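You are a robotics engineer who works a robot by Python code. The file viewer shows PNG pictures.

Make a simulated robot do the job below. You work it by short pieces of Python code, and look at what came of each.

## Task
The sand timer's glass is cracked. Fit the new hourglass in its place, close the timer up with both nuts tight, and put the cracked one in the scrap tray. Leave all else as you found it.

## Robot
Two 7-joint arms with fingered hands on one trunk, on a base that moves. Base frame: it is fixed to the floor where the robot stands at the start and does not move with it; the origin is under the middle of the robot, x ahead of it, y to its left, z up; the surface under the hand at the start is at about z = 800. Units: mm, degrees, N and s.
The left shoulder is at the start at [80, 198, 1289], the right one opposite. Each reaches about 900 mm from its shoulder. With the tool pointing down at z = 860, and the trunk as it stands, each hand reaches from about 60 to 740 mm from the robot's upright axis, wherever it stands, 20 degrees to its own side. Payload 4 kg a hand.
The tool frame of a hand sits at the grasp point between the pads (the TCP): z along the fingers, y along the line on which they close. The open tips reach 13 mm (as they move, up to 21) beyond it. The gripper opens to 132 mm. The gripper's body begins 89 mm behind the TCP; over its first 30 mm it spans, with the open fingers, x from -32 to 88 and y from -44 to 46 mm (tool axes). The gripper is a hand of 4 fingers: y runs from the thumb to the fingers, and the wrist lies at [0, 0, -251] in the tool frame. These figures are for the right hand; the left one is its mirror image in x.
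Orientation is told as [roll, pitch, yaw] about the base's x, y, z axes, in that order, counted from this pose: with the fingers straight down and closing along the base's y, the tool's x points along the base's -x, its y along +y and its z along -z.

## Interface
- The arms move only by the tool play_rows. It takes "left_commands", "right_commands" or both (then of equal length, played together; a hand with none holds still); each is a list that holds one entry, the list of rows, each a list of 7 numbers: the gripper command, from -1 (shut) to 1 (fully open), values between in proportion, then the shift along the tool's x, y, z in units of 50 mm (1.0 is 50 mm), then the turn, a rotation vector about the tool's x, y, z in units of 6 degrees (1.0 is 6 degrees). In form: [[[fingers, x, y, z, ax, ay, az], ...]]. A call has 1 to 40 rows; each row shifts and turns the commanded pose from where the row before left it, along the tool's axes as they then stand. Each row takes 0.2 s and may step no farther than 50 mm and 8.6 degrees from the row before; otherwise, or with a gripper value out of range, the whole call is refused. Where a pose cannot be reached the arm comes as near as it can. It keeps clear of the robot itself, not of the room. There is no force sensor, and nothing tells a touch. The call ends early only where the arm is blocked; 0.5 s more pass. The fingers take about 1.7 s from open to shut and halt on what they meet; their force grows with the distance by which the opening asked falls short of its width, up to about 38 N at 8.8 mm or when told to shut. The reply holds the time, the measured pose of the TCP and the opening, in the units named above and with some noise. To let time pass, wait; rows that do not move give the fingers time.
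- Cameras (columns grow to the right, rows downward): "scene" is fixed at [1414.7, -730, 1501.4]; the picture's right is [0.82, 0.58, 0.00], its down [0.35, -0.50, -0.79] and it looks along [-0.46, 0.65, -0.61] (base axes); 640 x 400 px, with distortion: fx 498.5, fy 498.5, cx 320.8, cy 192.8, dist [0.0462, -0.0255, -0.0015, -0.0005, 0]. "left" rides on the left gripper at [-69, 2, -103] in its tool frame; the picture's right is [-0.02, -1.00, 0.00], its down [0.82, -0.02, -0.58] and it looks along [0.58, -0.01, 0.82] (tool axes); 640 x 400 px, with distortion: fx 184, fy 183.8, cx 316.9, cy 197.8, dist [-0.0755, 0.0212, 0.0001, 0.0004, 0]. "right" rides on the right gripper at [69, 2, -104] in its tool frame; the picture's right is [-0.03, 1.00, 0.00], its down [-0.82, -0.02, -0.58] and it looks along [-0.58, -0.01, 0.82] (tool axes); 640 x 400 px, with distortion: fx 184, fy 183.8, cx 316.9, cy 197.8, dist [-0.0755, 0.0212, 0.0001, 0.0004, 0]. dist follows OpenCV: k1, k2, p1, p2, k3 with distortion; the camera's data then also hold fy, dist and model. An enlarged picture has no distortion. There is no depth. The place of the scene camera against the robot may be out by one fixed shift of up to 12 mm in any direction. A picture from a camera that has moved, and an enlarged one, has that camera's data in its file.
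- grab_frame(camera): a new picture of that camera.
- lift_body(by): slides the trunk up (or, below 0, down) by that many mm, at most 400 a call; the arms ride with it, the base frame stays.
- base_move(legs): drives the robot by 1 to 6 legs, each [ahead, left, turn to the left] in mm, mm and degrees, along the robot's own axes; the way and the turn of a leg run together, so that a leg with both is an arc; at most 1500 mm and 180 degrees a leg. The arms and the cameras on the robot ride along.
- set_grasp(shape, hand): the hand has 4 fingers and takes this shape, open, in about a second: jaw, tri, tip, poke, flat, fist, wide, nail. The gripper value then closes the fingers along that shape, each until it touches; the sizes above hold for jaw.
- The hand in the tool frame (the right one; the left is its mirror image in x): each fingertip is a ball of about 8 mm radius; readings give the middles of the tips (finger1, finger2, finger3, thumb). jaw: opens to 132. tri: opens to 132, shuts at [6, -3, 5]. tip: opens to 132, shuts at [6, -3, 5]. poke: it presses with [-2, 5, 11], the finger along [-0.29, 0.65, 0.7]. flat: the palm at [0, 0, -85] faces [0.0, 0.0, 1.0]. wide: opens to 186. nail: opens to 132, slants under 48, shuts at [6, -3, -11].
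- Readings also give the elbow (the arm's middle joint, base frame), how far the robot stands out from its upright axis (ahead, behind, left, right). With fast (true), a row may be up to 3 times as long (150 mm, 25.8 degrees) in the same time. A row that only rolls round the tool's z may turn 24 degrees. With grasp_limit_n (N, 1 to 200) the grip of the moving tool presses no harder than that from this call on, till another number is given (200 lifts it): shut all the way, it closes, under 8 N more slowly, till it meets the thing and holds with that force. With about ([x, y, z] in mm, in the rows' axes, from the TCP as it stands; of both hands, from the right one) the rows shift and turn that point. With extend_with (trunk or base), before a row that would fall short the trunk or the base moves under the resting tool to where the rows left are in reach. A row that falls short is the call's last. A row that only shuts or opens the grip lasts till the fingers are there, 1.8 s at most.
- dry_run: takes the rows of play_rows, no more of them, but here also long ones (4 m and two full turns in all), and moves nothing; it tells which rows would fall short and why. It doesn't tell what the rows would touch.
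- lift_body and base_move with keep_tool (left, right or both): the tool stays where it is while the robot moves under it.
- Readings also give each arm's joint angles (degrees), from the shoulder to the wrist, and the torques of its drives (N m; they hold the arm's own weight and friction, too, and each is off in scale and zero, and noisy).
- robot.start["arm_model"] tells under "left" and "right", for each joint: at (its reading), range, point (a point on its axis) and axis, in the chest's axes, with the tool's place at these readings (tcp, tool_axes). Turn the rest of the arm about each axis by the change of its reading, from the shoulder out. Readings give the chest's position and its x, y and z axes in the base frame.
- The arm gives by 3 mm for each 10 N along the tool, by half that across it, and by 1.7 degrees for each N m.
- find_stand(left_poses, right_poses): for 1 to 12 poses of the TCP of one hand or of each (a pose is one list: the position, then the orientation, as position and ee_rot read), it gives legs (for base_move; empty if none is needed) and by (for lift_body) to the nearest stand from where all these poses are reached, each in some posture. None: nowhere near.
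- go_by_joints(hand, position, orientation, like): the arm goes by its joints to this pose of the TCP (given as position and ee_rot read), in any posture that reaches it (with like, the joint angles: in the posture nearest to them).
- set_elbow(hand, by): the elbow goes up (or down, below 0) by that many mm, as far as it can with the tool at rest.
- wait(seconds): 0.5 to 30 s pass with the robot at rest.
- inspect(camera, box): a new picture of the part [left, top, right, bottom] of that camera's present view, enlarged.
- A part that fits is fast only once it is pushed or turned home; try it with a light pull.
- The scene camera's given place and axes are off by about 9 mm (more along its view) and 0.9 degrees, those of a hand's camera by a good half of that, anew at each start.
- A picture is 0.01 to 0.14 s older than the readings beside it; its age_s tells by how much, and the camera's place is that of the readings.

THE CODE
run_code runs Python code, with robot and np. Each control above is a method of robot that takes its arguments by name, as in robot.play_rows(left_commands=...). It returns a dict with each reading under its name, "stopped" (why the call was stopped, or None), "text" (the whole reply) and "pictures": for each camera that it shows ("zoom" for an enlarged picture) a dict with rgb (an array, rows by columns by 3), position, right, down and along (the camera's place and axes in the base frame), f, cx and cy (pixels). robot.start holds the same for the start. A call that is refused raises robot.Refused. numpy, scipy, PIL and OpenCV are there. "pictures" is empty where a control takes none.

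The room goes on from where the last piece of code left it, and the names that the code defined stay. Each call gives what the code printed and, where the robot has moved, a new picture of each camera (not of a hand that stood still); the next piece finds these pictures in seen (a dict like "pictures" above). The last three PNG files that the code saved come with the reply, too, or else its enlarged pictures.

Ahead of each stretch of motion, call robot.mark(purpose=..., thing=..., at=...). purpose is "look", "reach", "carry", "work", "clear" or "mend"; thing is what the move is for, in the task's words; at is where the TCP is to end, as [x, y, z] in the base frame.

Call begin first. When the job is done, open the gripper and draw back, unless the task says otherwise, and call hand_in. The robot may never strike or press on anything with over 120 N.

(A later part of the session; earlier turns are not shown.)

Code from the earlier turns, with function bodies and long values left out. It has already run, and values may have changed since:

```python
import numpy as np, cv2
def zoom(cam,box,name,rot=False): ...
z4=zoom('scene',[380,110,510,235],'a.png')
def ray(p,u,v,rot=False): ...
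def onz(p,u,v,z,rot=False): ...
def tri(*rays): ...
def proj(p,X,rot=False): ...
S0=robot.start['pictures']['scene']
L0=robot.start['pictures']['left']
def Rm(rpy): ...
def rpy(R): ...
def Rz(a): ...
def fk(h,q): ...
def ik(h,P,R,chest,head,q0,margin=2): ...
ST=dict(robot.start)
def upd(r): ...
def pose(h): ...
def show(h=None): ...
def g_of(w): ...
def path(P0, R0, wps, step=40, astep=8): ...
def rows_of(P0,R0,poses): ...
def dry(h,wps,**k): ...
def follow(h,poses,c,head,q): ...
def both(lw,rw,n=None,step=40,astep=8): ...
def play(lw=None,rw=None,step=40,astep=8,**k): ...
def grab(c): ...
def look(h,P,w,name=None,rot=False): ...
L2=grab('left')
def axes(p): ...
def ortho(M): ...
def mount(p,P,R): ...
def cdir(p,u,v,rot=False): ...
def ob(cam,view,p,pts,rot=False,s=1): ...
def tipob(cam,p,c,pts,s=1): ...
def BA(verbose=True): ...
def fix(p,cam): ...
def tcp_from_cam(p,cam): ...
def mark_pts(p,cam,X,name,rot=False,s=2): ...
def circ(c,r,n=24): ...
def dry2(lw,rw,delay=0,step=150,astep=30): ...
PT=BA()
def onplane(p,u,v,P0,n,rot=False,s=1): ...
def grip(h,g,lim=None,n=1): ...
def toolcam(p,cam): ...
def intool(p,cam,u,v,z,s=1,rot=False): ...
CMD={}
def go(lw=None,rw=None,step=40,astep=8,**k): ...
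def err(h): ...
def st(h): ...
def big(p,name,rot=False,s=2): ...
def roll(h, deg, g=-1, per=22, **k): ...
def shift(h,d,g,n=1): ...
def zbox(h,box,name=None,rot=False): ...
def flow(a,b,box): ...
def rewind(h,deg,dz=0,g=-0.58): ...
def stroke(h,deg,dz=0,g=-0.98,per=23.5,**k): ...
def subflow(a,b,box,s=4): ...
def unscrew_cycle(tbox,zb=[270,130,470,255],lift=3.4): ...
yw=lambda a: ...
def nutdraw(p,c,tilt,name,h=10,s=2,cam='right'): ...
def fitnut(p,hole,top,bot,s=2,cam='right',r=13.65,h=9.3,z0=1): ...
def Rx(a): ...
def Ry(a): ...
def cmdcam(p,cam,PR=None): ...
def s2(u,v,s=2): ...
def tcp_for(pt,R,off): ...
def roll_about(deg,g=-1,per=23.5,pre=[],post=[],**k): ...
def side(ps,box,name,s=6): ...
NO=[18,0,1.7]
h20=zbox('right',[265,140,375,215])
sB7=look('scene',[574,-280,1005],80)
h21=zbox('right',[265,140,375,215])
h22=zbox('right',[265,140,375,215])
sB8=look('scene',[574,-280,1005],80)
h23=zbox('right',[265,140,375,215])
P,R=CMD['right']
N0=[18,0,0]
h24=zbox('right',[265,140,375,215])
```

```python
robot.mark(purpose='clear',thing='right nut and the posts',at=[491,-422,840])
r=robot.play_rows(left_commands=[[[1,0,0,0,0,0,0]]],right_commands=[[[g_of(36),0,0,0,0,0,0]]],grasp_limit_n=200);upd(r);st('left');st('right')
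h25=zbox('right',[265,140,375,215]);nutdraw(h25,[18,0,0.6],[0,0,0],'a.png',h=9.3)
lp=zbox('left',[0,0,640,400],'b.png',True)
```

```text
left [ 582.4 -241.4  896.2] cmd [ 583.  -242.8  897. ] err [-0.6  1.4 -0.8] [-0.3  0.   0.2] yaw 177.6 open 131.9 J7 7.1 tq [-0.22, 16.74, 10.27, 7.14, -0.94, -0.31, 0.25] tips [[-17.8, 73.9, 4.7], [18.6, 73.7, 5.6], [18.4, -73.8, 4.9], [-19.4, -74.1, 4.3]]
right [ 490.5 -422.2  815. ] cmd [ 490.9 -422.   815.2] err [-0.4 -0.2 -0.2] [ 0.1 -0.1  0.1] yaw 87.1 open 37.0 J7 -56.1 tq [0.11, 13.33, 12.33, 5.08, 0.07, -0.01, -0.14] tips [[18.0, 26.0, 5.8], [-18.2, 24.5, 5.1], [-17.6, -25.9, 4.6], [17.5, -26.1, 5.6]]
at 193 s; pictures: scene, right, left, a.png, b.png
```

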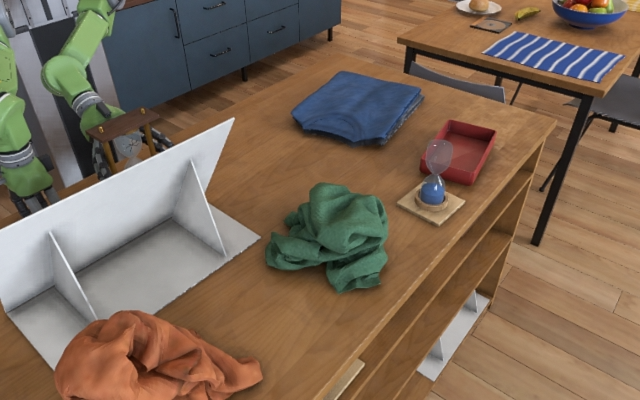

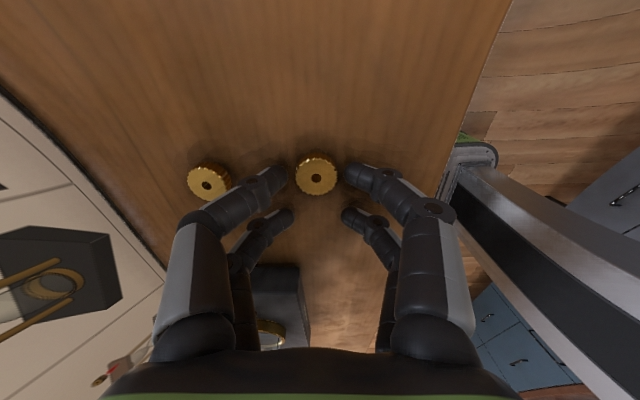

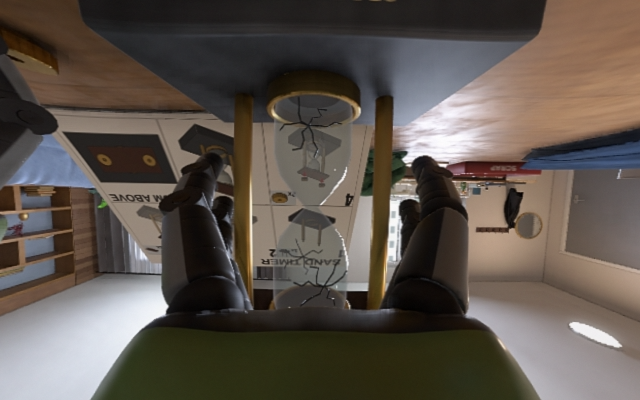

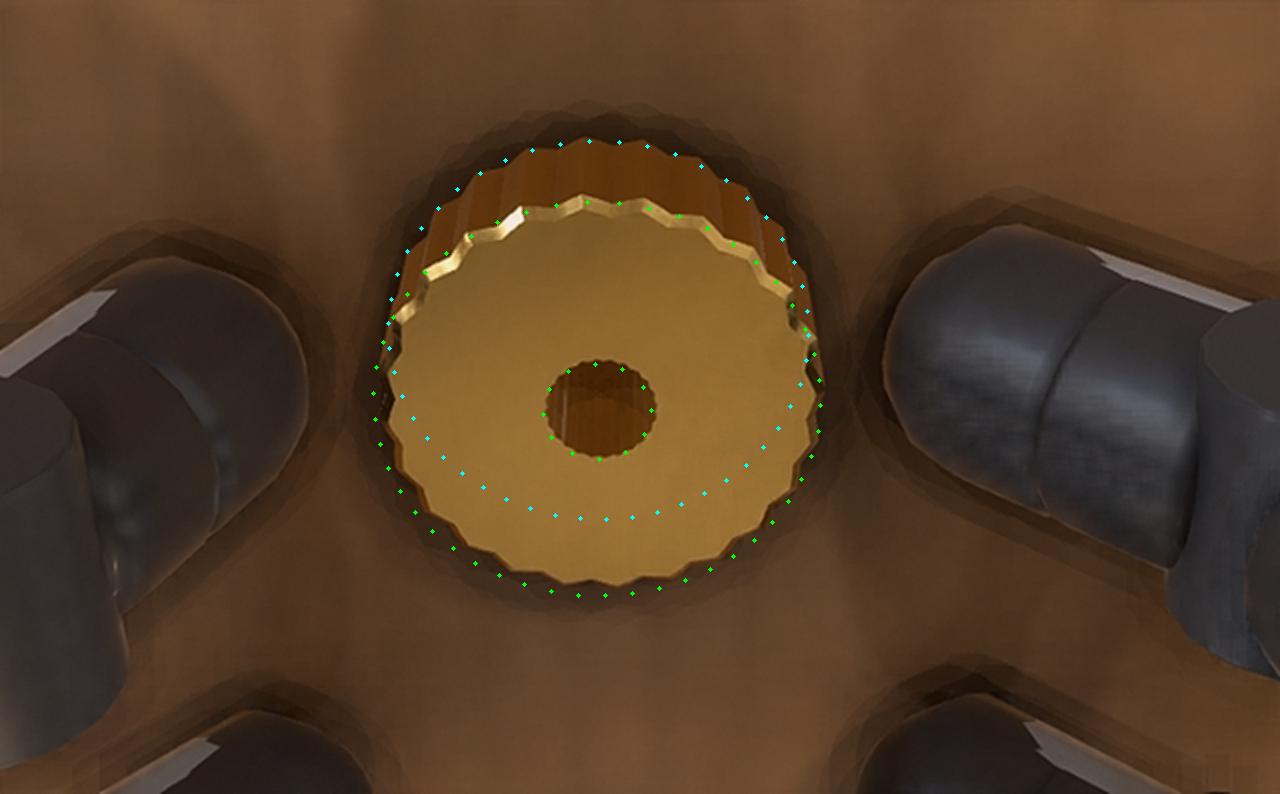

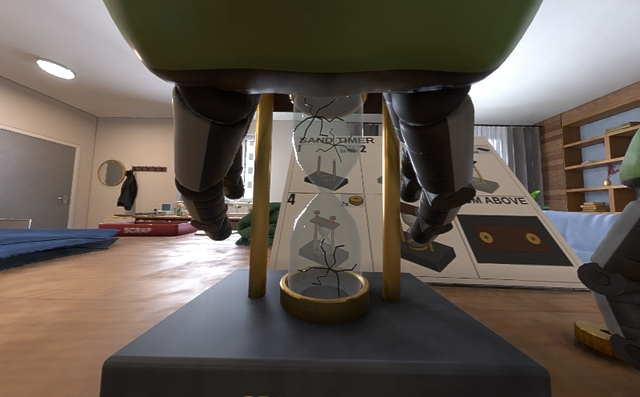

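```python
fL0,fL2,fS=fix(L0,'left'),fix(L2,'left'),fix(S0,'scene')
es=tri(ray(fL0,336,167),ray(fL2,353,32));print('estop',es)
zt_=es[0][2]-25
print('column foot',onz(fL0,335,203,zt_),onz(fL0,381,203,zt_), 'base front',onz(fL2,315,62,zt_))
f4=fix(z4,'scene')
print('tray rim',[onz(f4,u,v,z) for z in (835,) for u,v in [(333,31),(482,67),(413,198),(245,151)]])
print('tray foot',onz(f4,403,240,800),'rim same corner',[onz(f4,410,200,z) for z in (830,835,840)])
print('glass foot',[onz(f4,279,283,z) for z in (805,810,815)],'holder',np.mean([onz(f4,u,v,800) for u,v in [(167,302),(384,297)]],0),'top',[onz(f4,304,112,z) for z in (955,960,965)],'waist',[onz(f4,292,204,z) for z in (882,887)])
chz=ST['chest position'][2];print(ST['chest position'],ST['trunk travel left (down, up)'])
qL=np.array([-30,10,50,45,60,-140,60.]);qR=np.array([0,10,60,40,115,150,-55.])
for bx,by,cz in [(130,0,1390),(150,0,1390),(150,-50,1390)]:
    c=np.array([bx+3,by,cz]);print('S1',bx,by,cz)
    for P in ([576,-244,962],[576,-244,1050],[560,-100,1140]):
        print('  L',P,ik('left',P,yw(-93),c,0,qL))
    print('  R',ik('right',[576,-244,993],yw(87),c,0,qR),ik('right',[576,-244,1030],yw(87),c,0,qR))
for bx,by,cz in [(420,0,1390),(440,0,1390),(440,0,1340),(420,0,1340)]:
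    c=np.array([bx+3,by,cz]);print('S2',bx,by,cz)
    for P in ([1080,320,938],[1080,320,1000],[1113,118,940],[1113,118,1020]):
        print('  L',P,ik('left',P,yw(-93),c,0,np.array([0,40,20,30,50,-120,60.])))
```

```text
estop (array([144.4, 128. , 246.5]), [0.7, 0.7])
column foot [-101.6  114.2  221.5] [ -96.7 -159.6  221.5] base front [245.1   1.5 221.5]
tray rim [array([1008.8,  423.4,  835. ]), array([1131.9,  439. ,  835. ]), array([1156.8,  231. ,  835. ]), array([1030.6,  215.6,  835. ])]
tray foot [1157.6  226.8  800. ] rim same corner [array([1154. ,  234.6,  830. ]), array([1156. ,  227.3,  835. ]), array([1157.9,  220.1,  840. ])]
glass foot [array([1108.1,  121.4,  805. ]), array([1110.3,  115.2,  810. ]), array([1112.5,  109.1,  815. ])] holder [1112.1  109.2  800. ] top [array([1110.2,  106.6,  955. ]), array([1113. ,   98.9,  960. ]), array([1115.8,   91.2,  965. ])] waist [array([1111.9,  109.2,  882. ]), array([1114.4,  102.3,  887. ])]
[3.5, -3.2, 1387.7] [-798.0, 42.0]
S1 130 0 1390
  L [576, -244, 962] (array([ -50.4,   35.8,   29.4,   30.8,   40.1, -118.4,   87.4]), np.float64(0.003245212855001618))
  L [576, -244, 1050] (array([ -50.4,   35.6,   42. ,   28.1,   49.8, -134. ,   97.1]), np.float64(0.0021563741308716))
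  L [560, -100, 1140] (array([ -40.4,    4.2,   93. ,   20.4,   72.5, -162. ,  109.9]), np.float64(3.3873975792166795))
  R (array([  7.2, -26. ,  73.7,  66.3, 117.1, 151.2, -67.1]), np.float64(0.001997681547432091)) (array([  7.2, -29.3,  85.6,  59.3, 112.9, 156.1, -71.3]), np.float64(0.0023047588655133733))
S1 150 0 1390
  L [576, -244, 962] (array([ -52. ,   30.7,   34.1,   32.9,   41.6, -121. ,   90.5]), np.float64(0.0024259442080054577))
  L [576, -244, 1050] (array([ -52. ,   30.9,   47.2,   28.7,   51.3, -136.1,  100.2]), np.float64(0.0018243986904344742))
  L [560, -100, 1140] (array([ -42.1,    1. ,   93. ,   24. ,   72.5, -162. ,  111.5]), np.float64(15.755743650286034))
  R (array([  7.6, -31.2,  75.2,  70.3, 116.3, 152.2, -68.4]), np.float64(0.0022317004958480077)) (array([  7.6, -35.2,  87.7,  63.4, 112.2, 156.9, -72.4]), np.float64(0.002592931045312684))
S1 150 -50 1390
  L [576, -244, 962] (array([ -48.6,   17.4,   45.1,   39.5,   45.7, -127.7,   91.2]), np.float64(0.0011770156148408685))
  L [576, -244, 1050] (array([ -48.6,   17.7,   60.6,   31.5,   55.4, -141.8,  100.9]), np.float64(0.0016231803797653712))
  L [560, -100, 1140] (array([ -36.9,   -9.5,   93. ,   36.8,   72.5, -162. ,  106.4]), np.float64(39.062124205085766))
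  R (array([ -0.6, -31.2,  73.9,  72.2, 114.8, 154. , -61.6]), np.float64(0.0022029725869066835)) (array([ -0.6, -35.4,  86.8,  65.2, 110.6, 158.7, -65.7]), np.float64(0.00254029375204835))
S2 420 0 1390
  L [1080, 320, 938] (array([  11.9,   47.8,   10.7,   32.2,   35.8, -110.6,   20.9]), np.float64(0.002733686055135807))
  L [1080, 320, 1000] (array([  11.9,   44.9,   19.4,   36. ,   43.9, -125.1,   29. ]), np.float64(0.0010431303454420209))
  L [1113, 118, 940] (array([ -7.4,  71.9, -12. ,  18.9,  28.3, -94.2,  32.7]), np.float64(1.638518552046675))
  L [1113, 118, 1020] (array([  -7.4,   56.8,   12.5,   27.1,   40.3, -118.8,   44.7]), np.float64(0.0027844255407228342))
S2 440 0 1390
  L [1080, 320, 938] (array([  12.4,   39. ,   17.3,   38.9,   39.3, -117.1,   23.9]), np.float64(0.0012652114427794622))
  L [1080, 320, 1000] (array([  12.4,   37.3,   25.6,   41. ,   47.6, -130.9,   32.2]), np.float64(0.0009039322878233848))
  L [1113, 118, 940] (array([  -7.6,   50.4,    9.7,   29. ,   34.8, -108.4,   39.4]), np.float64(0.0030377909505696606))
  L [1113, 118, 1020] (array([  -7.6,   46.5,   22.2,   32.4,   44.6, -126.2,   49.3]), np.float64(0.000374049423870555))
S2 440 0 1340
  L [1080, 320, 938] (array([  12.4,   37.4,   23.9,   41. ,   46. , -128.4,   30.6]), np.float64(0.0009106372438326252))
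  L [1080, 320, 1000] (array([  12.4,   37.4,   33. ,   38.5,   54.2, -140.4,   38.9]), np.float64(0.0011644321738225394))
  L [1113, 118, 940] (array([  -7.6,   47. ,   18. ,   32.2,   41. , -120.2,   45.7]), np.float64(0.0009738229823983375))
  L [1113, 118, 1020] (array([  -7.6,   47. ,   29. ,   30. ,   50.3, -134.8,   54.9]), np.float64(0.0005541273580341805))
S2 420 0 1340
  L [1080, 320, 938] (array([  11.9,   45.1,   17.9,   35.6,   42.3, -122.5,   27.4]), np.float64(0.001238897815340468))
  L [1080, 320, 1000] (array([  11.9,   45. ,   25.8,   35.3,   50.3, -134.9,   35.4]), np.float64(0.0006272413973412476))
  L [1113, 118, 940] (array([  -7.4,   58.6,    7.4,   25.7,   36.6, -112. ,   40.9]), np.float64(0.004748875221393506))
  L [1113, 118, 1020] (array([  -7.4,   56.6,   18.9,   26.8,   45.9, -128.2,   50.3]), np.float64(0.0013895404571598797))
at 193 s; pictures: none, as the robot has not moved
```

```python
def godry(lw=None,rw=None,step=40,astep=8):
    ps={}
    for h,w in (('left',lw),('right',rw)):
        if w is not None: ps[h]=path(*CMD[h],w,step,astep)
    n=max(len(p) for p in ps.values())
    for h in ps: ps[h]+=[ps[h][-1]]*(n-len(ps[h]))
    r=robot.dry_run(**{h+'_commands':[rows_of(*CMD[h],ps[h])] for h in ps});print(n,r['text'].split('\n')[0:2] if 'every row' not in r['text'] else 'ok');return 'every row' in r['text']
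Rp=CMD['left'][1];GP=g_of(78)
lw=[([500,-239,912],Rp,1),([465,-60,925],Rp,1),([430,10,1050],yw(87),g_of(64))]
rw=[([491,-422,845],yw(87),g_of(36),1),([500,-420,1025],yw(87),GP,7),([576,-244,1030],yw(87),GP,10)]
if godry(lw,rw,astep=8.5):
    robot.mark(purpose='reach',thing='top plate (right hand); the left hand draws back from the posts',at=[576,-244,993])
    go(lw,rw,astep=8.5);st('left');st('right')
    p0=zbox('right',[215,120,425,250]);mark_pts(p0,'right',[PT['pNL'],PT['pFL'],PT['pNR'],[578.6,-196.1,992.2],[573.5,-292.2,992.2]],'a.png')
```

```text
21 ok
left [ 428.8   11.2 1050.1] cmd [ 430.   10. 1050.] err [-1.2  1.2  0.1] [-0.4  0.1  0.1] yaw 87.1 open 63.6 J7 -79.5 tq [-0.26, 9.85, 11.63, 6.45, -0.27, -0.17, 0.28] tips [[-18.2, 40.3, 5.6], [17.8, 40.1, 5.0], [17.8, -40.0, 5.0], [-19.6, -39.9, 5.3]]
right [ 577.  -242.5 1030. ] cmd [ 576. -244. 1030.] err [1.  1.5 0. ] [-0.1  0.1 -0. ] yaw 87.0 open 76.7 J7 -53.3 tq [0.22, 15.65, 12.91, 5.17, 0.14, 0.02, -0.11] tips [[17.1, 47.2, 5.0], [-17.6, 47.1, 4.9], [-18.3, -47.1, 5.0], [18.1, -46.3, 5.0]]
at 198 s; pictures: scene, right, left, a.png
```

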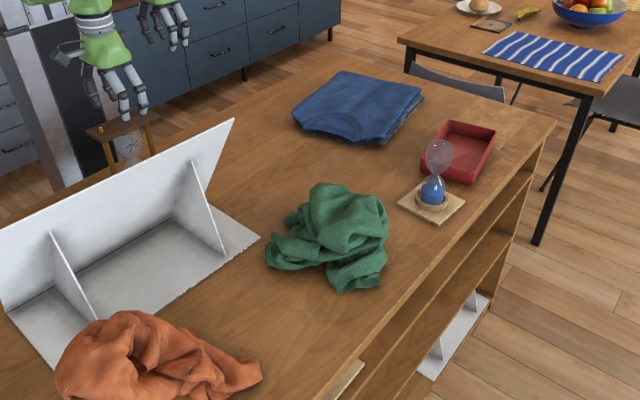

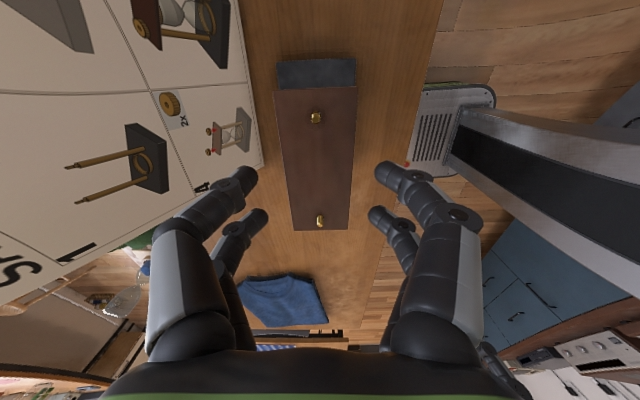

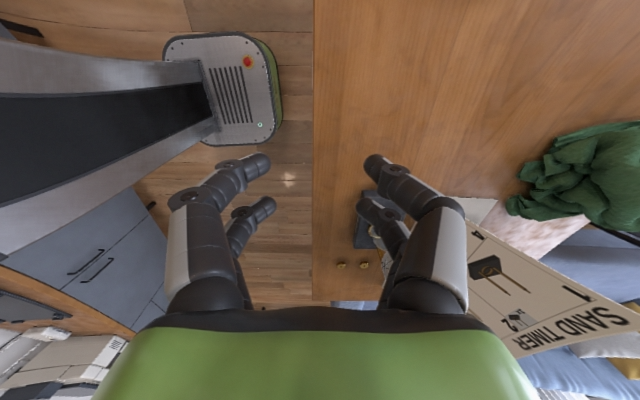

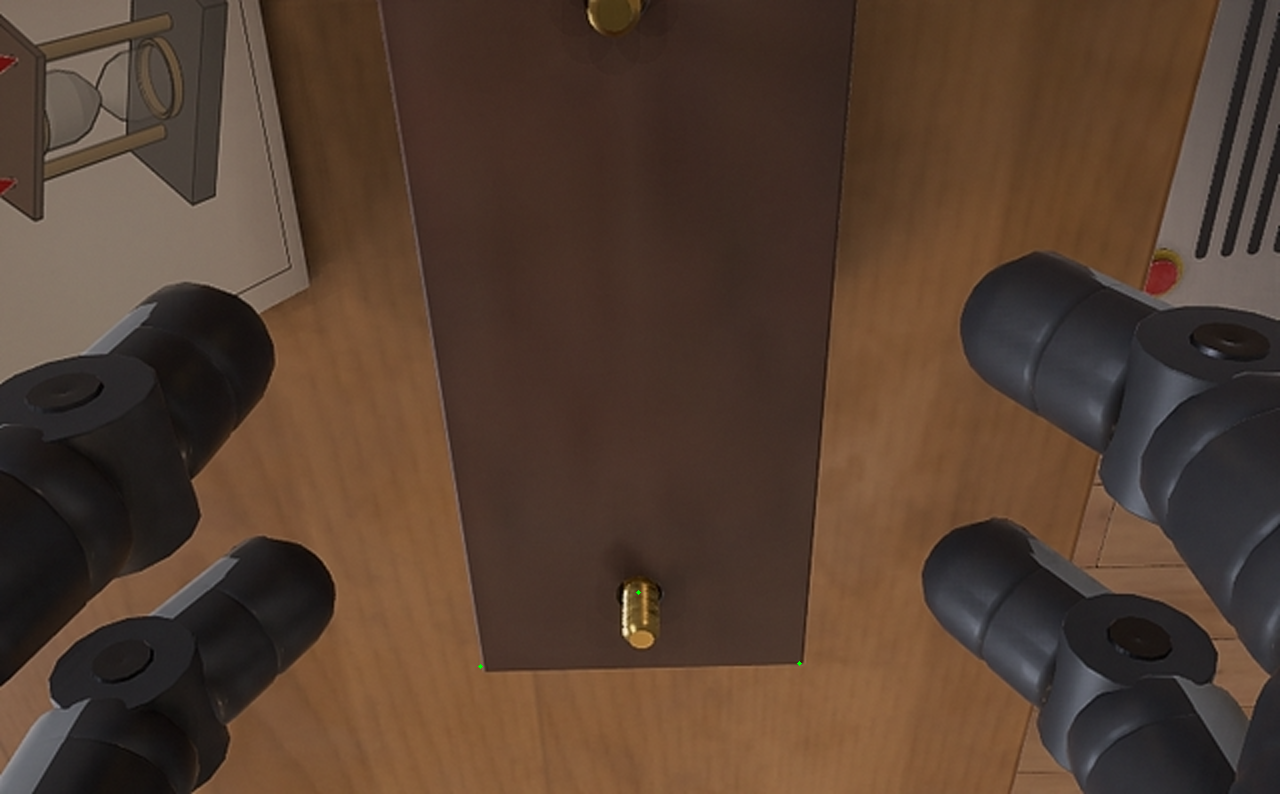

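```python
p1=zbox('right',[215,70,425,250]);big(p1,'a.png')
c=cmdcam(p0,'right')
print([onz(c,*s2(u,v),992.2) for u,v in [(485,670),(803,664),(640,594),(381,0),(855,0)]],onz(c,*s2(642,638),1003.2))
```

```text
[array([ 606.7, -180.2,  992.2]), array([ 549.4, -176.9,  992.2]), array([ 577.3, -196. ,  992.2]), array([ 601. , -293.4,  992.2]), array([ 544. , -288.4,  992.2])] [ 577.  -196.2 1003.2]
at 198 s; pictures: a.png
```

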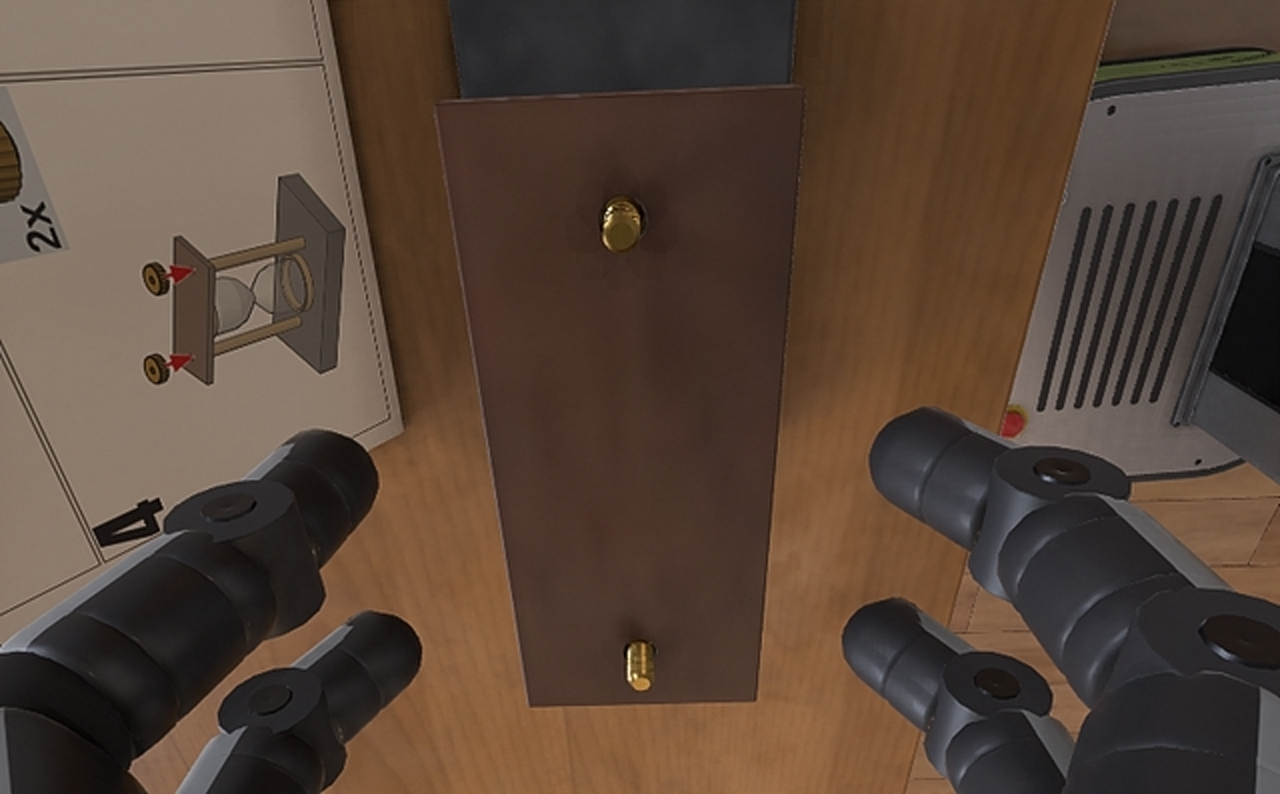

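```python
c=cmdcam(p1,'right');K=[onz(c,*s2(u,v),992.2) for u,v in [(530,706),(756,700),(804,89),(437,104)]];print(K,[np.linalg.norm(K[i]-K[i-1]) for i in range(4)])
SAh,SBh=onz(c,*s2(640,652),992.2),onz(c,*s2(623,217),992.2);print(SAh,SBh,np.linalg.norm(SAh-SBh),onz(c,*s2(620,233),1003.2))
Cc=np.mean(K,0);d=(K[0]+K[1]-K[2]-K[3]);hd=np.degrees(np.arctan2(d[1],d[0]));print(Cc,hd)
go(rw=[([Cc[0],Cc[1],1005],yw(hd),GP,1),([Cc[0],Cc[1],992.0],yw(hd),g_of(70),2)]);st('right')
sP=look('scene',[576,-244,995],100,'b.png')
p2=zbox('right',[215,40,425,260]);big(p2,'a.png')
```

```text
[array([ 606.5, -180.1,  992.2]), array([ 549.5, -177.5,  992.2]), array([ 543.1, -308.3,  992.2]), array([ 599.9, -311.3,  992.2])] [np.float64(131.33905029338115), np.float64(57.046712392497376), np.float64(130.9635913017539), np.float64(56.86304745923264)]
[ 577.3 -195.9  992.2] [ 572.5 -292.5  992.2] 96.76634740366623 [ 572.9 -292.3 1003.2]
[ 574.7 -244.3  992.2] 87.1595455284095
right [ 575.9 -244.   990.6] cmd [ 574.7 -244.3  992. ] err [ 1.2  0.3 -1.4] [-0.1  0.1 -0.2] yaw 87.0 open 69.8 J7 -50.0 tq [0.44, 14.73, 13.58, 5.71, 0.1, 0.03, -0.1] tips [[18.9, 43.1, 4.5], [-17.2, 43.3, 4.5], [-17.6, -43.6, 5.8], [17.9, -43.3, 4.2]]
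at 199 s; pictures: scene, right, b.png, a.png
```

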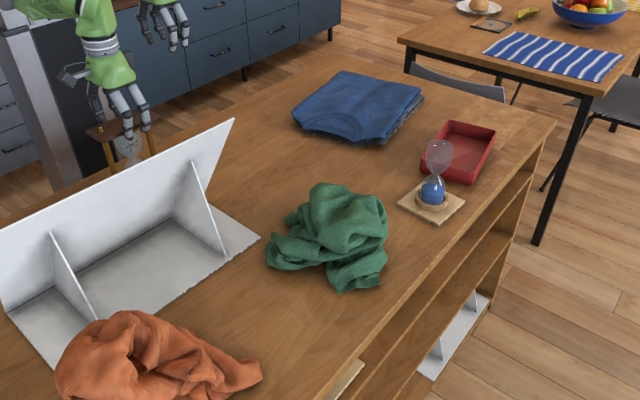

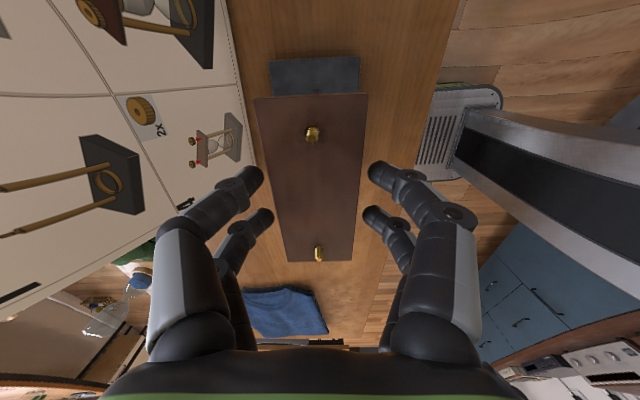

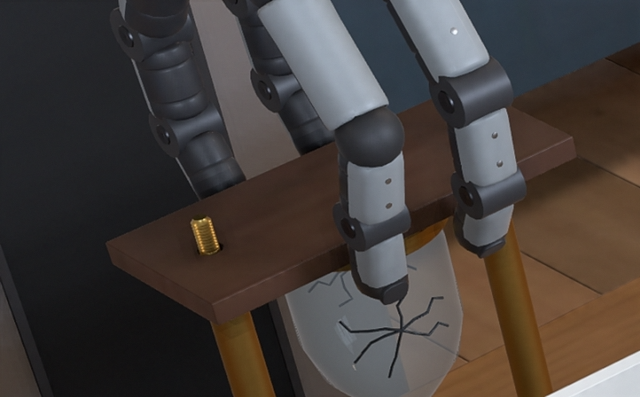

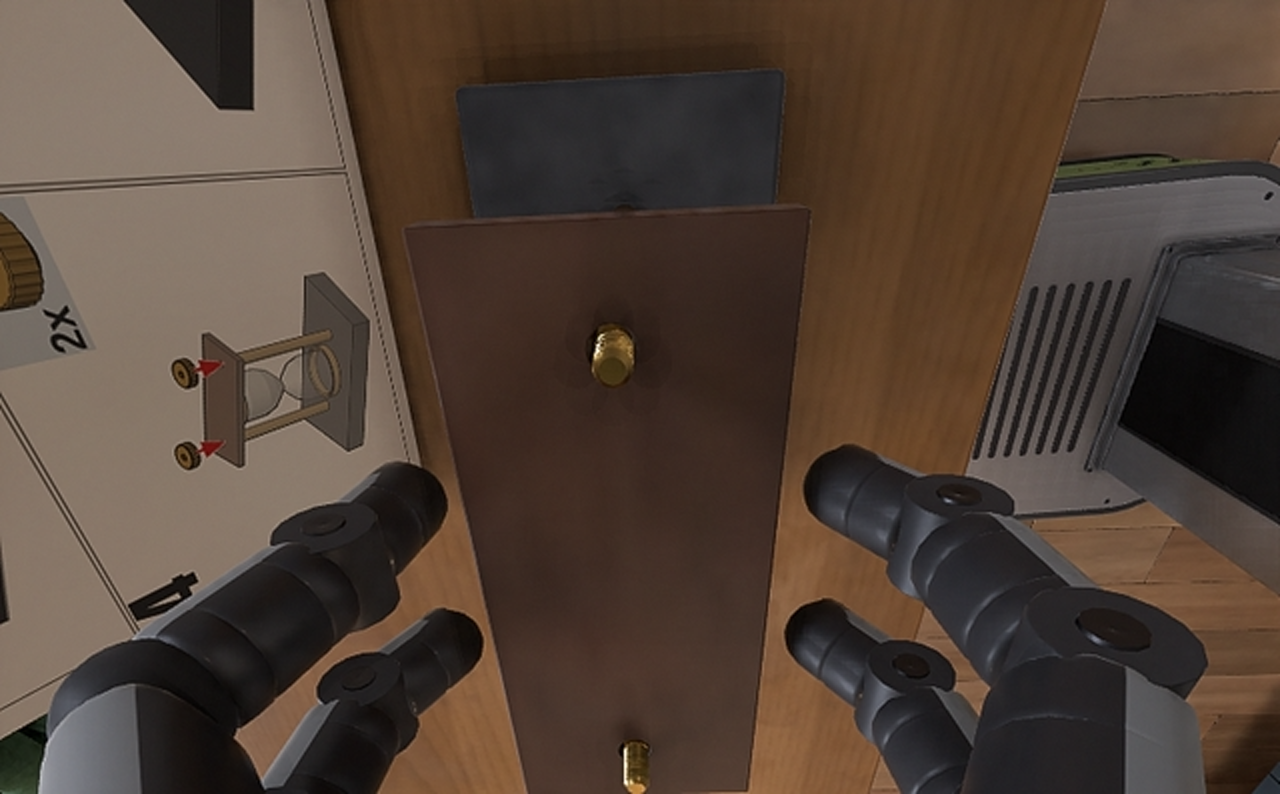

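```python
for z in (-2,-1,0,1):
    a,b=intool(p2,'right',404,229,z,2),intool(p2,'right',809,209,z,2);h1,h2=intool(p2,'right',610,345,z,2),intool(p2,'right',634,751,z,2)
    print(z,a,b,round(np.linalg.norm(a-b),1),h1,h2,round(np.linalg.norm(h1-h2),1))
```

```text
-2 [ 65.3 -29.4  -2. ] [65.7 27.2 -2. ] 56.6 [48.4 -1.2 -2. ] [-47.7  -0.6  -2. ] 96.1
-1 [ 65.2 -29.7  -1. ] [65.6 27.5 -1. ] 57.1 [48.2 -1.3 -1. ] [-48.9  -0.6  -1. ] 97.1
0 [ 65.1 -30.    0. ] [65.5 27.7  0. ] 57.7 [47.9 -1.3  0. ] [-50.1  -0.7   0. ] 98.0
1 [ 65.  -30.3   1. ] [65.4 27.9  1. ] 58.3 [47.6 -1.4  1. ] [-51.4  -0.7   1. ] 99.0
at 199 s; pictures: none, as the robot has not moved
```

```python
P,R=CMD['right'];go(rw=[(P+R@[0,-1.0,-0.8],R,g_of(66),1)])
grip('right',-1,14,n=6);st('right');p3=zbox('right',[215,60,425,280]);PRplate=CMD['right']
robot.mark(purpose='carry',thing='top plate, lifted off and kept in the hand',at=[576,-244,1040])
P,R=CMD['right'];go(rw=[(P+[0,0,8],R,-1,2)]);st('right')
p4=zbox('right',[215,60,425,280]);side([p3,p4],(170,0,470,397),'a.png',2)
sP2=look('scene',[576,-244,995],100,'b.png')
```

```text
right [ 577.6 -244.3  991.6] cmd [ 575.7 -244.3  992.8] err [ 1.9  0.  -1.2] [-0.1  0.1 -0.1] yaw 87.1 open 52.9 J7 -50.0 tq [0.5, 15.81, 13.37, 6.05, 0.1, -0.09, -0.06] tips [[18.2, 33.9, 4.9], [-17.8, 33.8, 5.1], [-18.0, -34.2, 4.9], [18.4, -33.4, 4.8]]
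right [ 576.6 -244.  1000.2] cmd [ 575.7 -244.3 1000.8] err [ 0.9  0.3 -0.6] [-0.1  0.1 -0.1] yaw 87.1 open 52.9 J7 -51.0 tq [0.79, 14.78, 12.93, 5.65, 0.06, 0.05, -0.12] tips [[18.2, 33.9, 4.9], [-17.8, 33.8, 5.1], [-18.0, -34.2, 4.9], [18.4, -33.4, 4.8]]
at 203 s; pictures: scene, right, a.png, b.png
```

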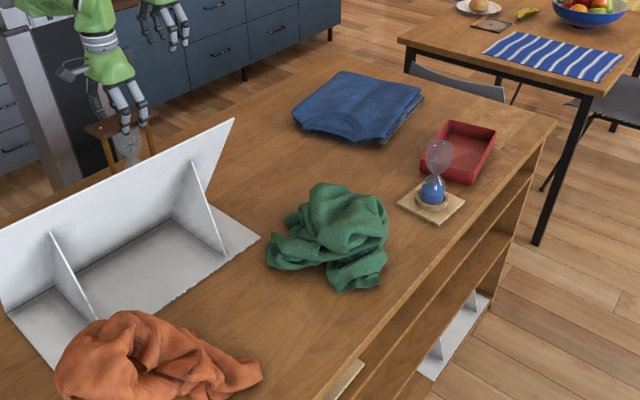

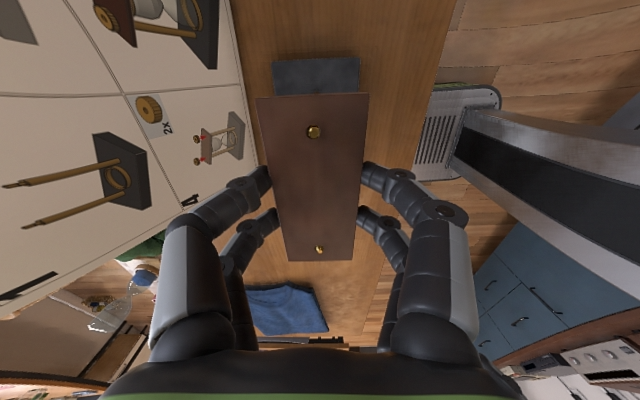

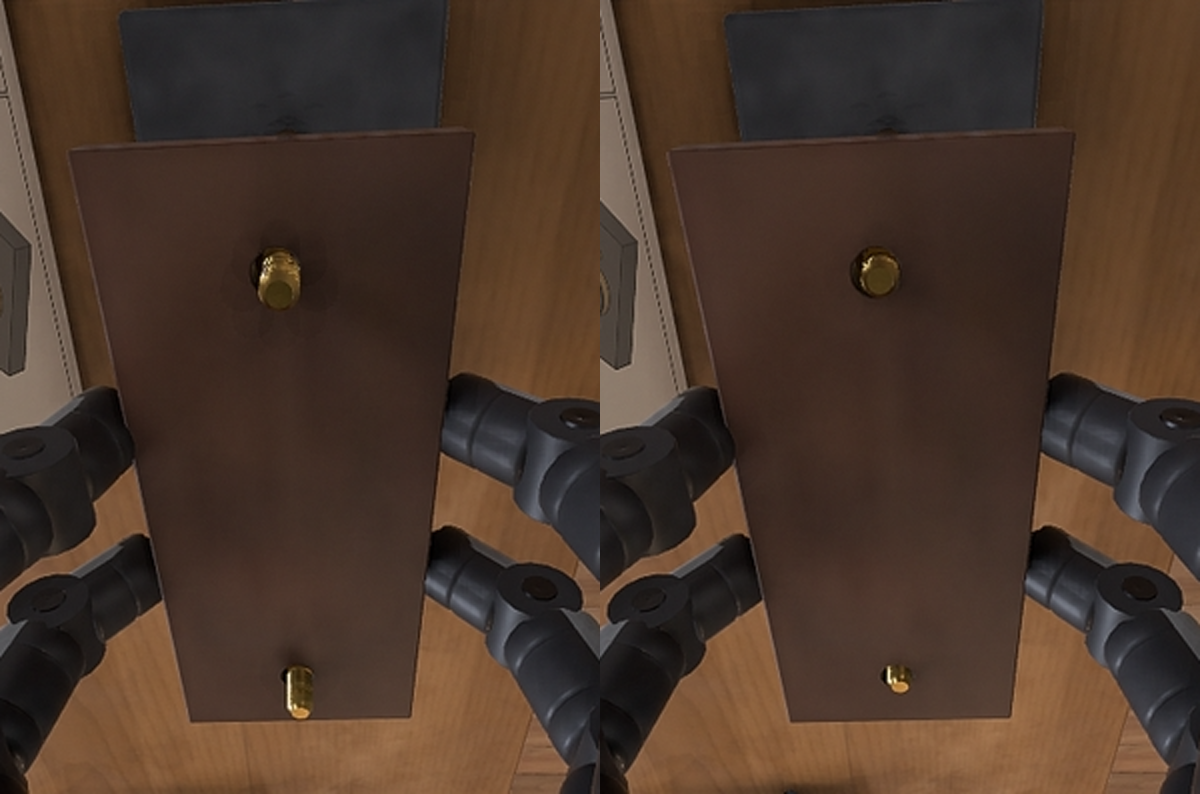

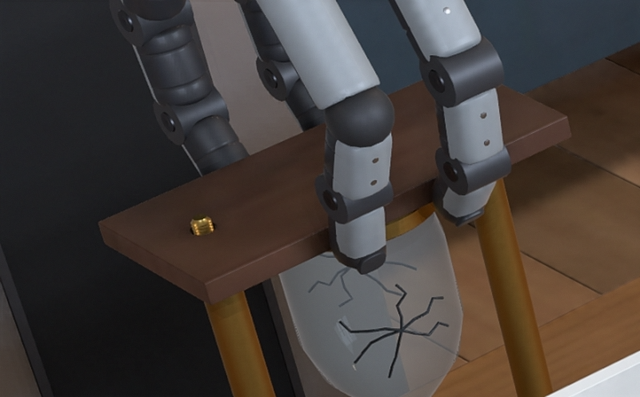

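```python
P,R=CMD['right'];go(rw=[(P+[0,0,16],R,-1,2)]);st('right')
pRef=grab('right');pRefz=zbox('right',[245,40,385,160]);sRef=look('scene',[576,-244,995],100,'b.png');PRref=CMD['right'];big(pRefz,'a.png')
for tgt in ([570,-420,1140],[580,-440,1130],[600,-400,1140]):
    print(tgt,end=' ');godry(rw=[(P+[0,0,50],R,-1),(tgt,R,-1)])
```

```text
right [ 575.9 -244.3 1015.6] cmd [ 575.7 -244.3 1016.8] err [ 0.2  0.  -1.2] [-0.1  0.1 -0.2] yaw 87.0 open 52.9 J7 -53.8 tq [-0.1, 16.08, 12.87, 5.31, 0.0, 0.05, -0.13] tips [[18.2, 33.9, 4.9], [-17.8, 33.8, 5.1], [-18.0, -34.2, 4.9], [18.4, -33.4, 4.8]]
[570, -420, 1140] 6 ok
[580, -440, 1130] 7 ok
[600, -400, 1140] 6 ok
at 203 s; pictures: scene, right, b.png, a.png
```

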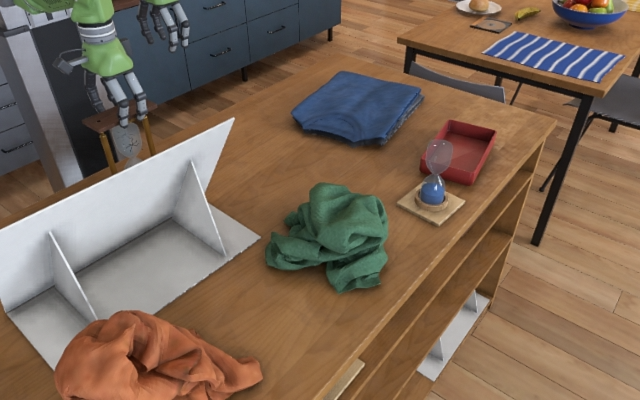

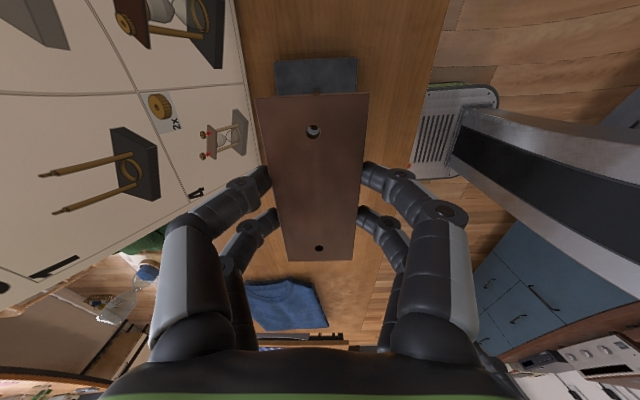

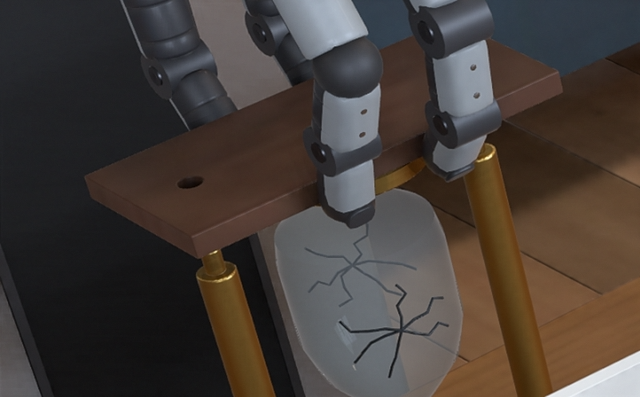

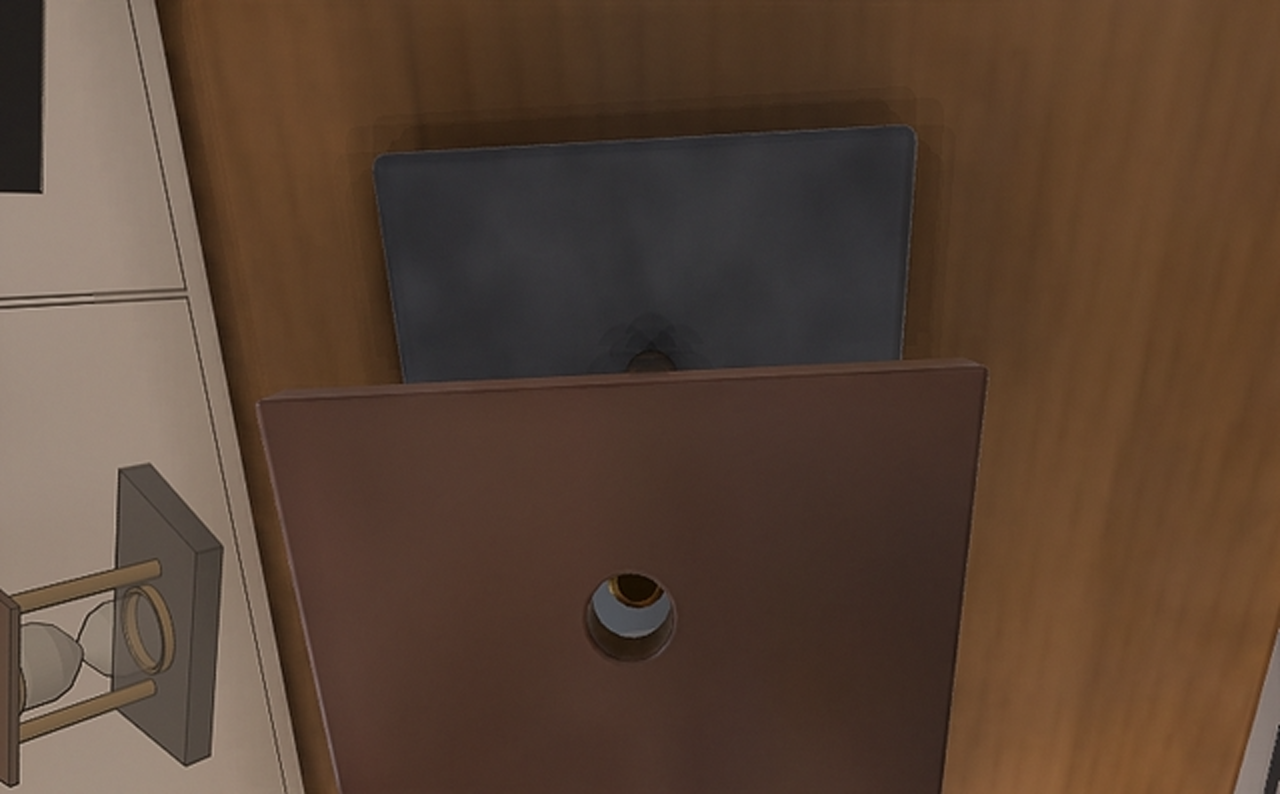

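```python
robot.mark(purpose='carry',thing='top plate, held out of the way',at=[570,-420,1140])
P,R=CMD['right'];go(rw=[(P+[0,0,35],R,-1,1),([570,-420,1140],R,-1,7)]);st('right')
def anchor(h,keepR=False):
    P,R=pose(h)
    Pc,Rc=tcp_from_cam(grab(h),h)
    CMD[h]=((P+Pc)/2,ortho(R+Rc));print(h,'anchor',P,Pc,rpy(CMD[h][1]))
robot.mark(purpose='reach',thing='cracked hourglass',at=[576,-244,962])
r=upd(robot.base_move(legs=[[140,0,0]]));print(r['stopped'],ST['robot x, y, heading'],ST['chest position'])
anchor('left');anchor('right')
```

```text
right [ 571.2 -420.4 1137.5] cmd [ 570. -420. 1140.] err [ 1.2 -0.4 -2.5] [ 0.2  0.1 -0.1] yaw 87.1 open 52.8 J7 -81.3 tq [0.04, 17.76, 13.58, 5.74, 0.07, -0.12, -0.09] tips [[18.2, 33.9, 4.9], [-17.8, 33.8, 5.1], [-18.0, -34.2, 4.9], [18.4, -33.4, 4.8]]
None [145.8, -0.5, 0.1] [146.1, -1.7, 1406.9]
left anchor [ 571.5    9.9 1048.7] [ 571.9    9.7 1050. ] [ 0.1  0.3 87.1]
right anchor [ 712.4 -419.4 1136.9] [ 712.5 -419.7 1137.9] [ 0.2 -0.1 87. ]
at 208 s; pictures: scene, right, left
```

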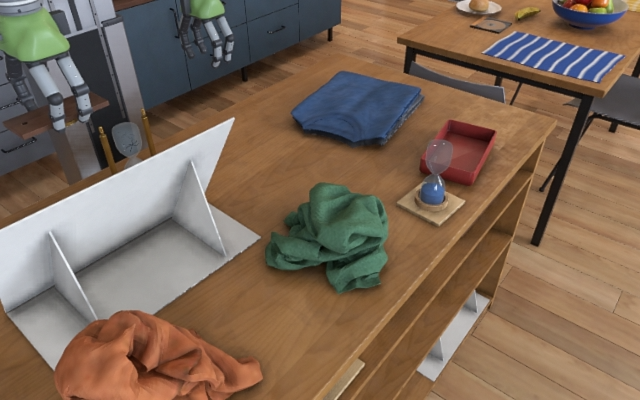

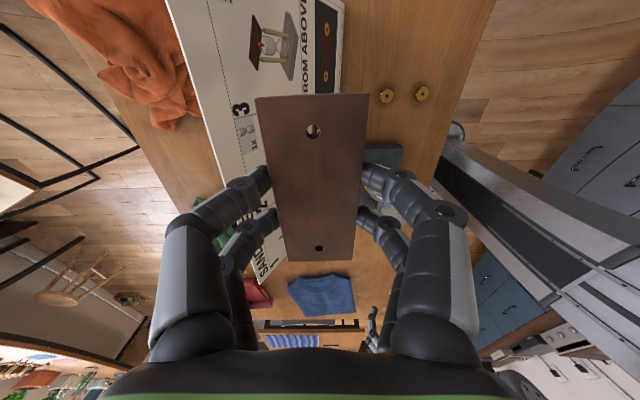

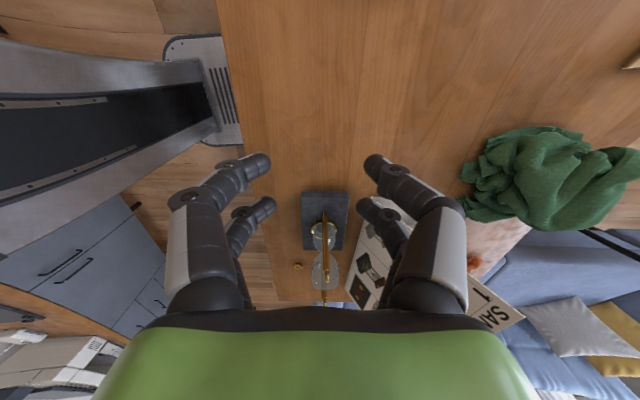

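```python
GG=g_of(62)
l0=look('left',[576,-244,910],200)
lw=[([576,-244,1032],yw(87),GG)]
if godry(lw=lw+[([576,-244,962],yw(87),GG),([576,-244,1040],yw(87),GG)]):
    go(lw=lw);st('left');st('right')
    l1=zbox('left',[230,70,410,250]);
    SA=np.array([578.5,-196.0,1003.2]);SB=np.array([573.6,-292.2,1003.2]);GC=(SA+SB)/2
    mark_pts(l1,'left',[SA,SB]+circ([GC[0],GC[1],962],25.5),'a.png')
    mark_pts(l0,'left',[SA,SB,PT['bNL'],PT['bFL'],PT['bNR']],'b.png')
```

```text
11 ok
left [ 572.1 -246.1 1032.2] cmd [ 576. -244. 1032.] err [-3.9 -2.1  0.2] [-0.3  0.1 -0. ] yaw 87.0 open 62.4 J7 -83.0 tq [0.2, 17.19, 12.5, 7.65, -0.14, -0.27, 0.32] tips [[-18.4, 39.2, 5.3], [18.3, 38.9, 5.5], [17.8, -39.5, 4.2], [-19.4, -39.3, 4.5]]
right [ 711.  -420.1 1139.3] cmd [ 712.5 -419.6 1137.4] err [-1.5 -0.5  1.9] [ 0.1 -0.1  0. ] yaw 87.0 open 52.8 J7 -81.0 tq [-0.08, 17.87, 13.17, 6.21, 0.11, 0.07, -0.07] tips [[18.2, 33.9, 4.9], [-17.8, 33.8, 5.1], [-18.0, -34.2, 4.9], [18.4, -33.4, 4.8]]
at 210 s; pictures: scene, left, a.png, b.png
```

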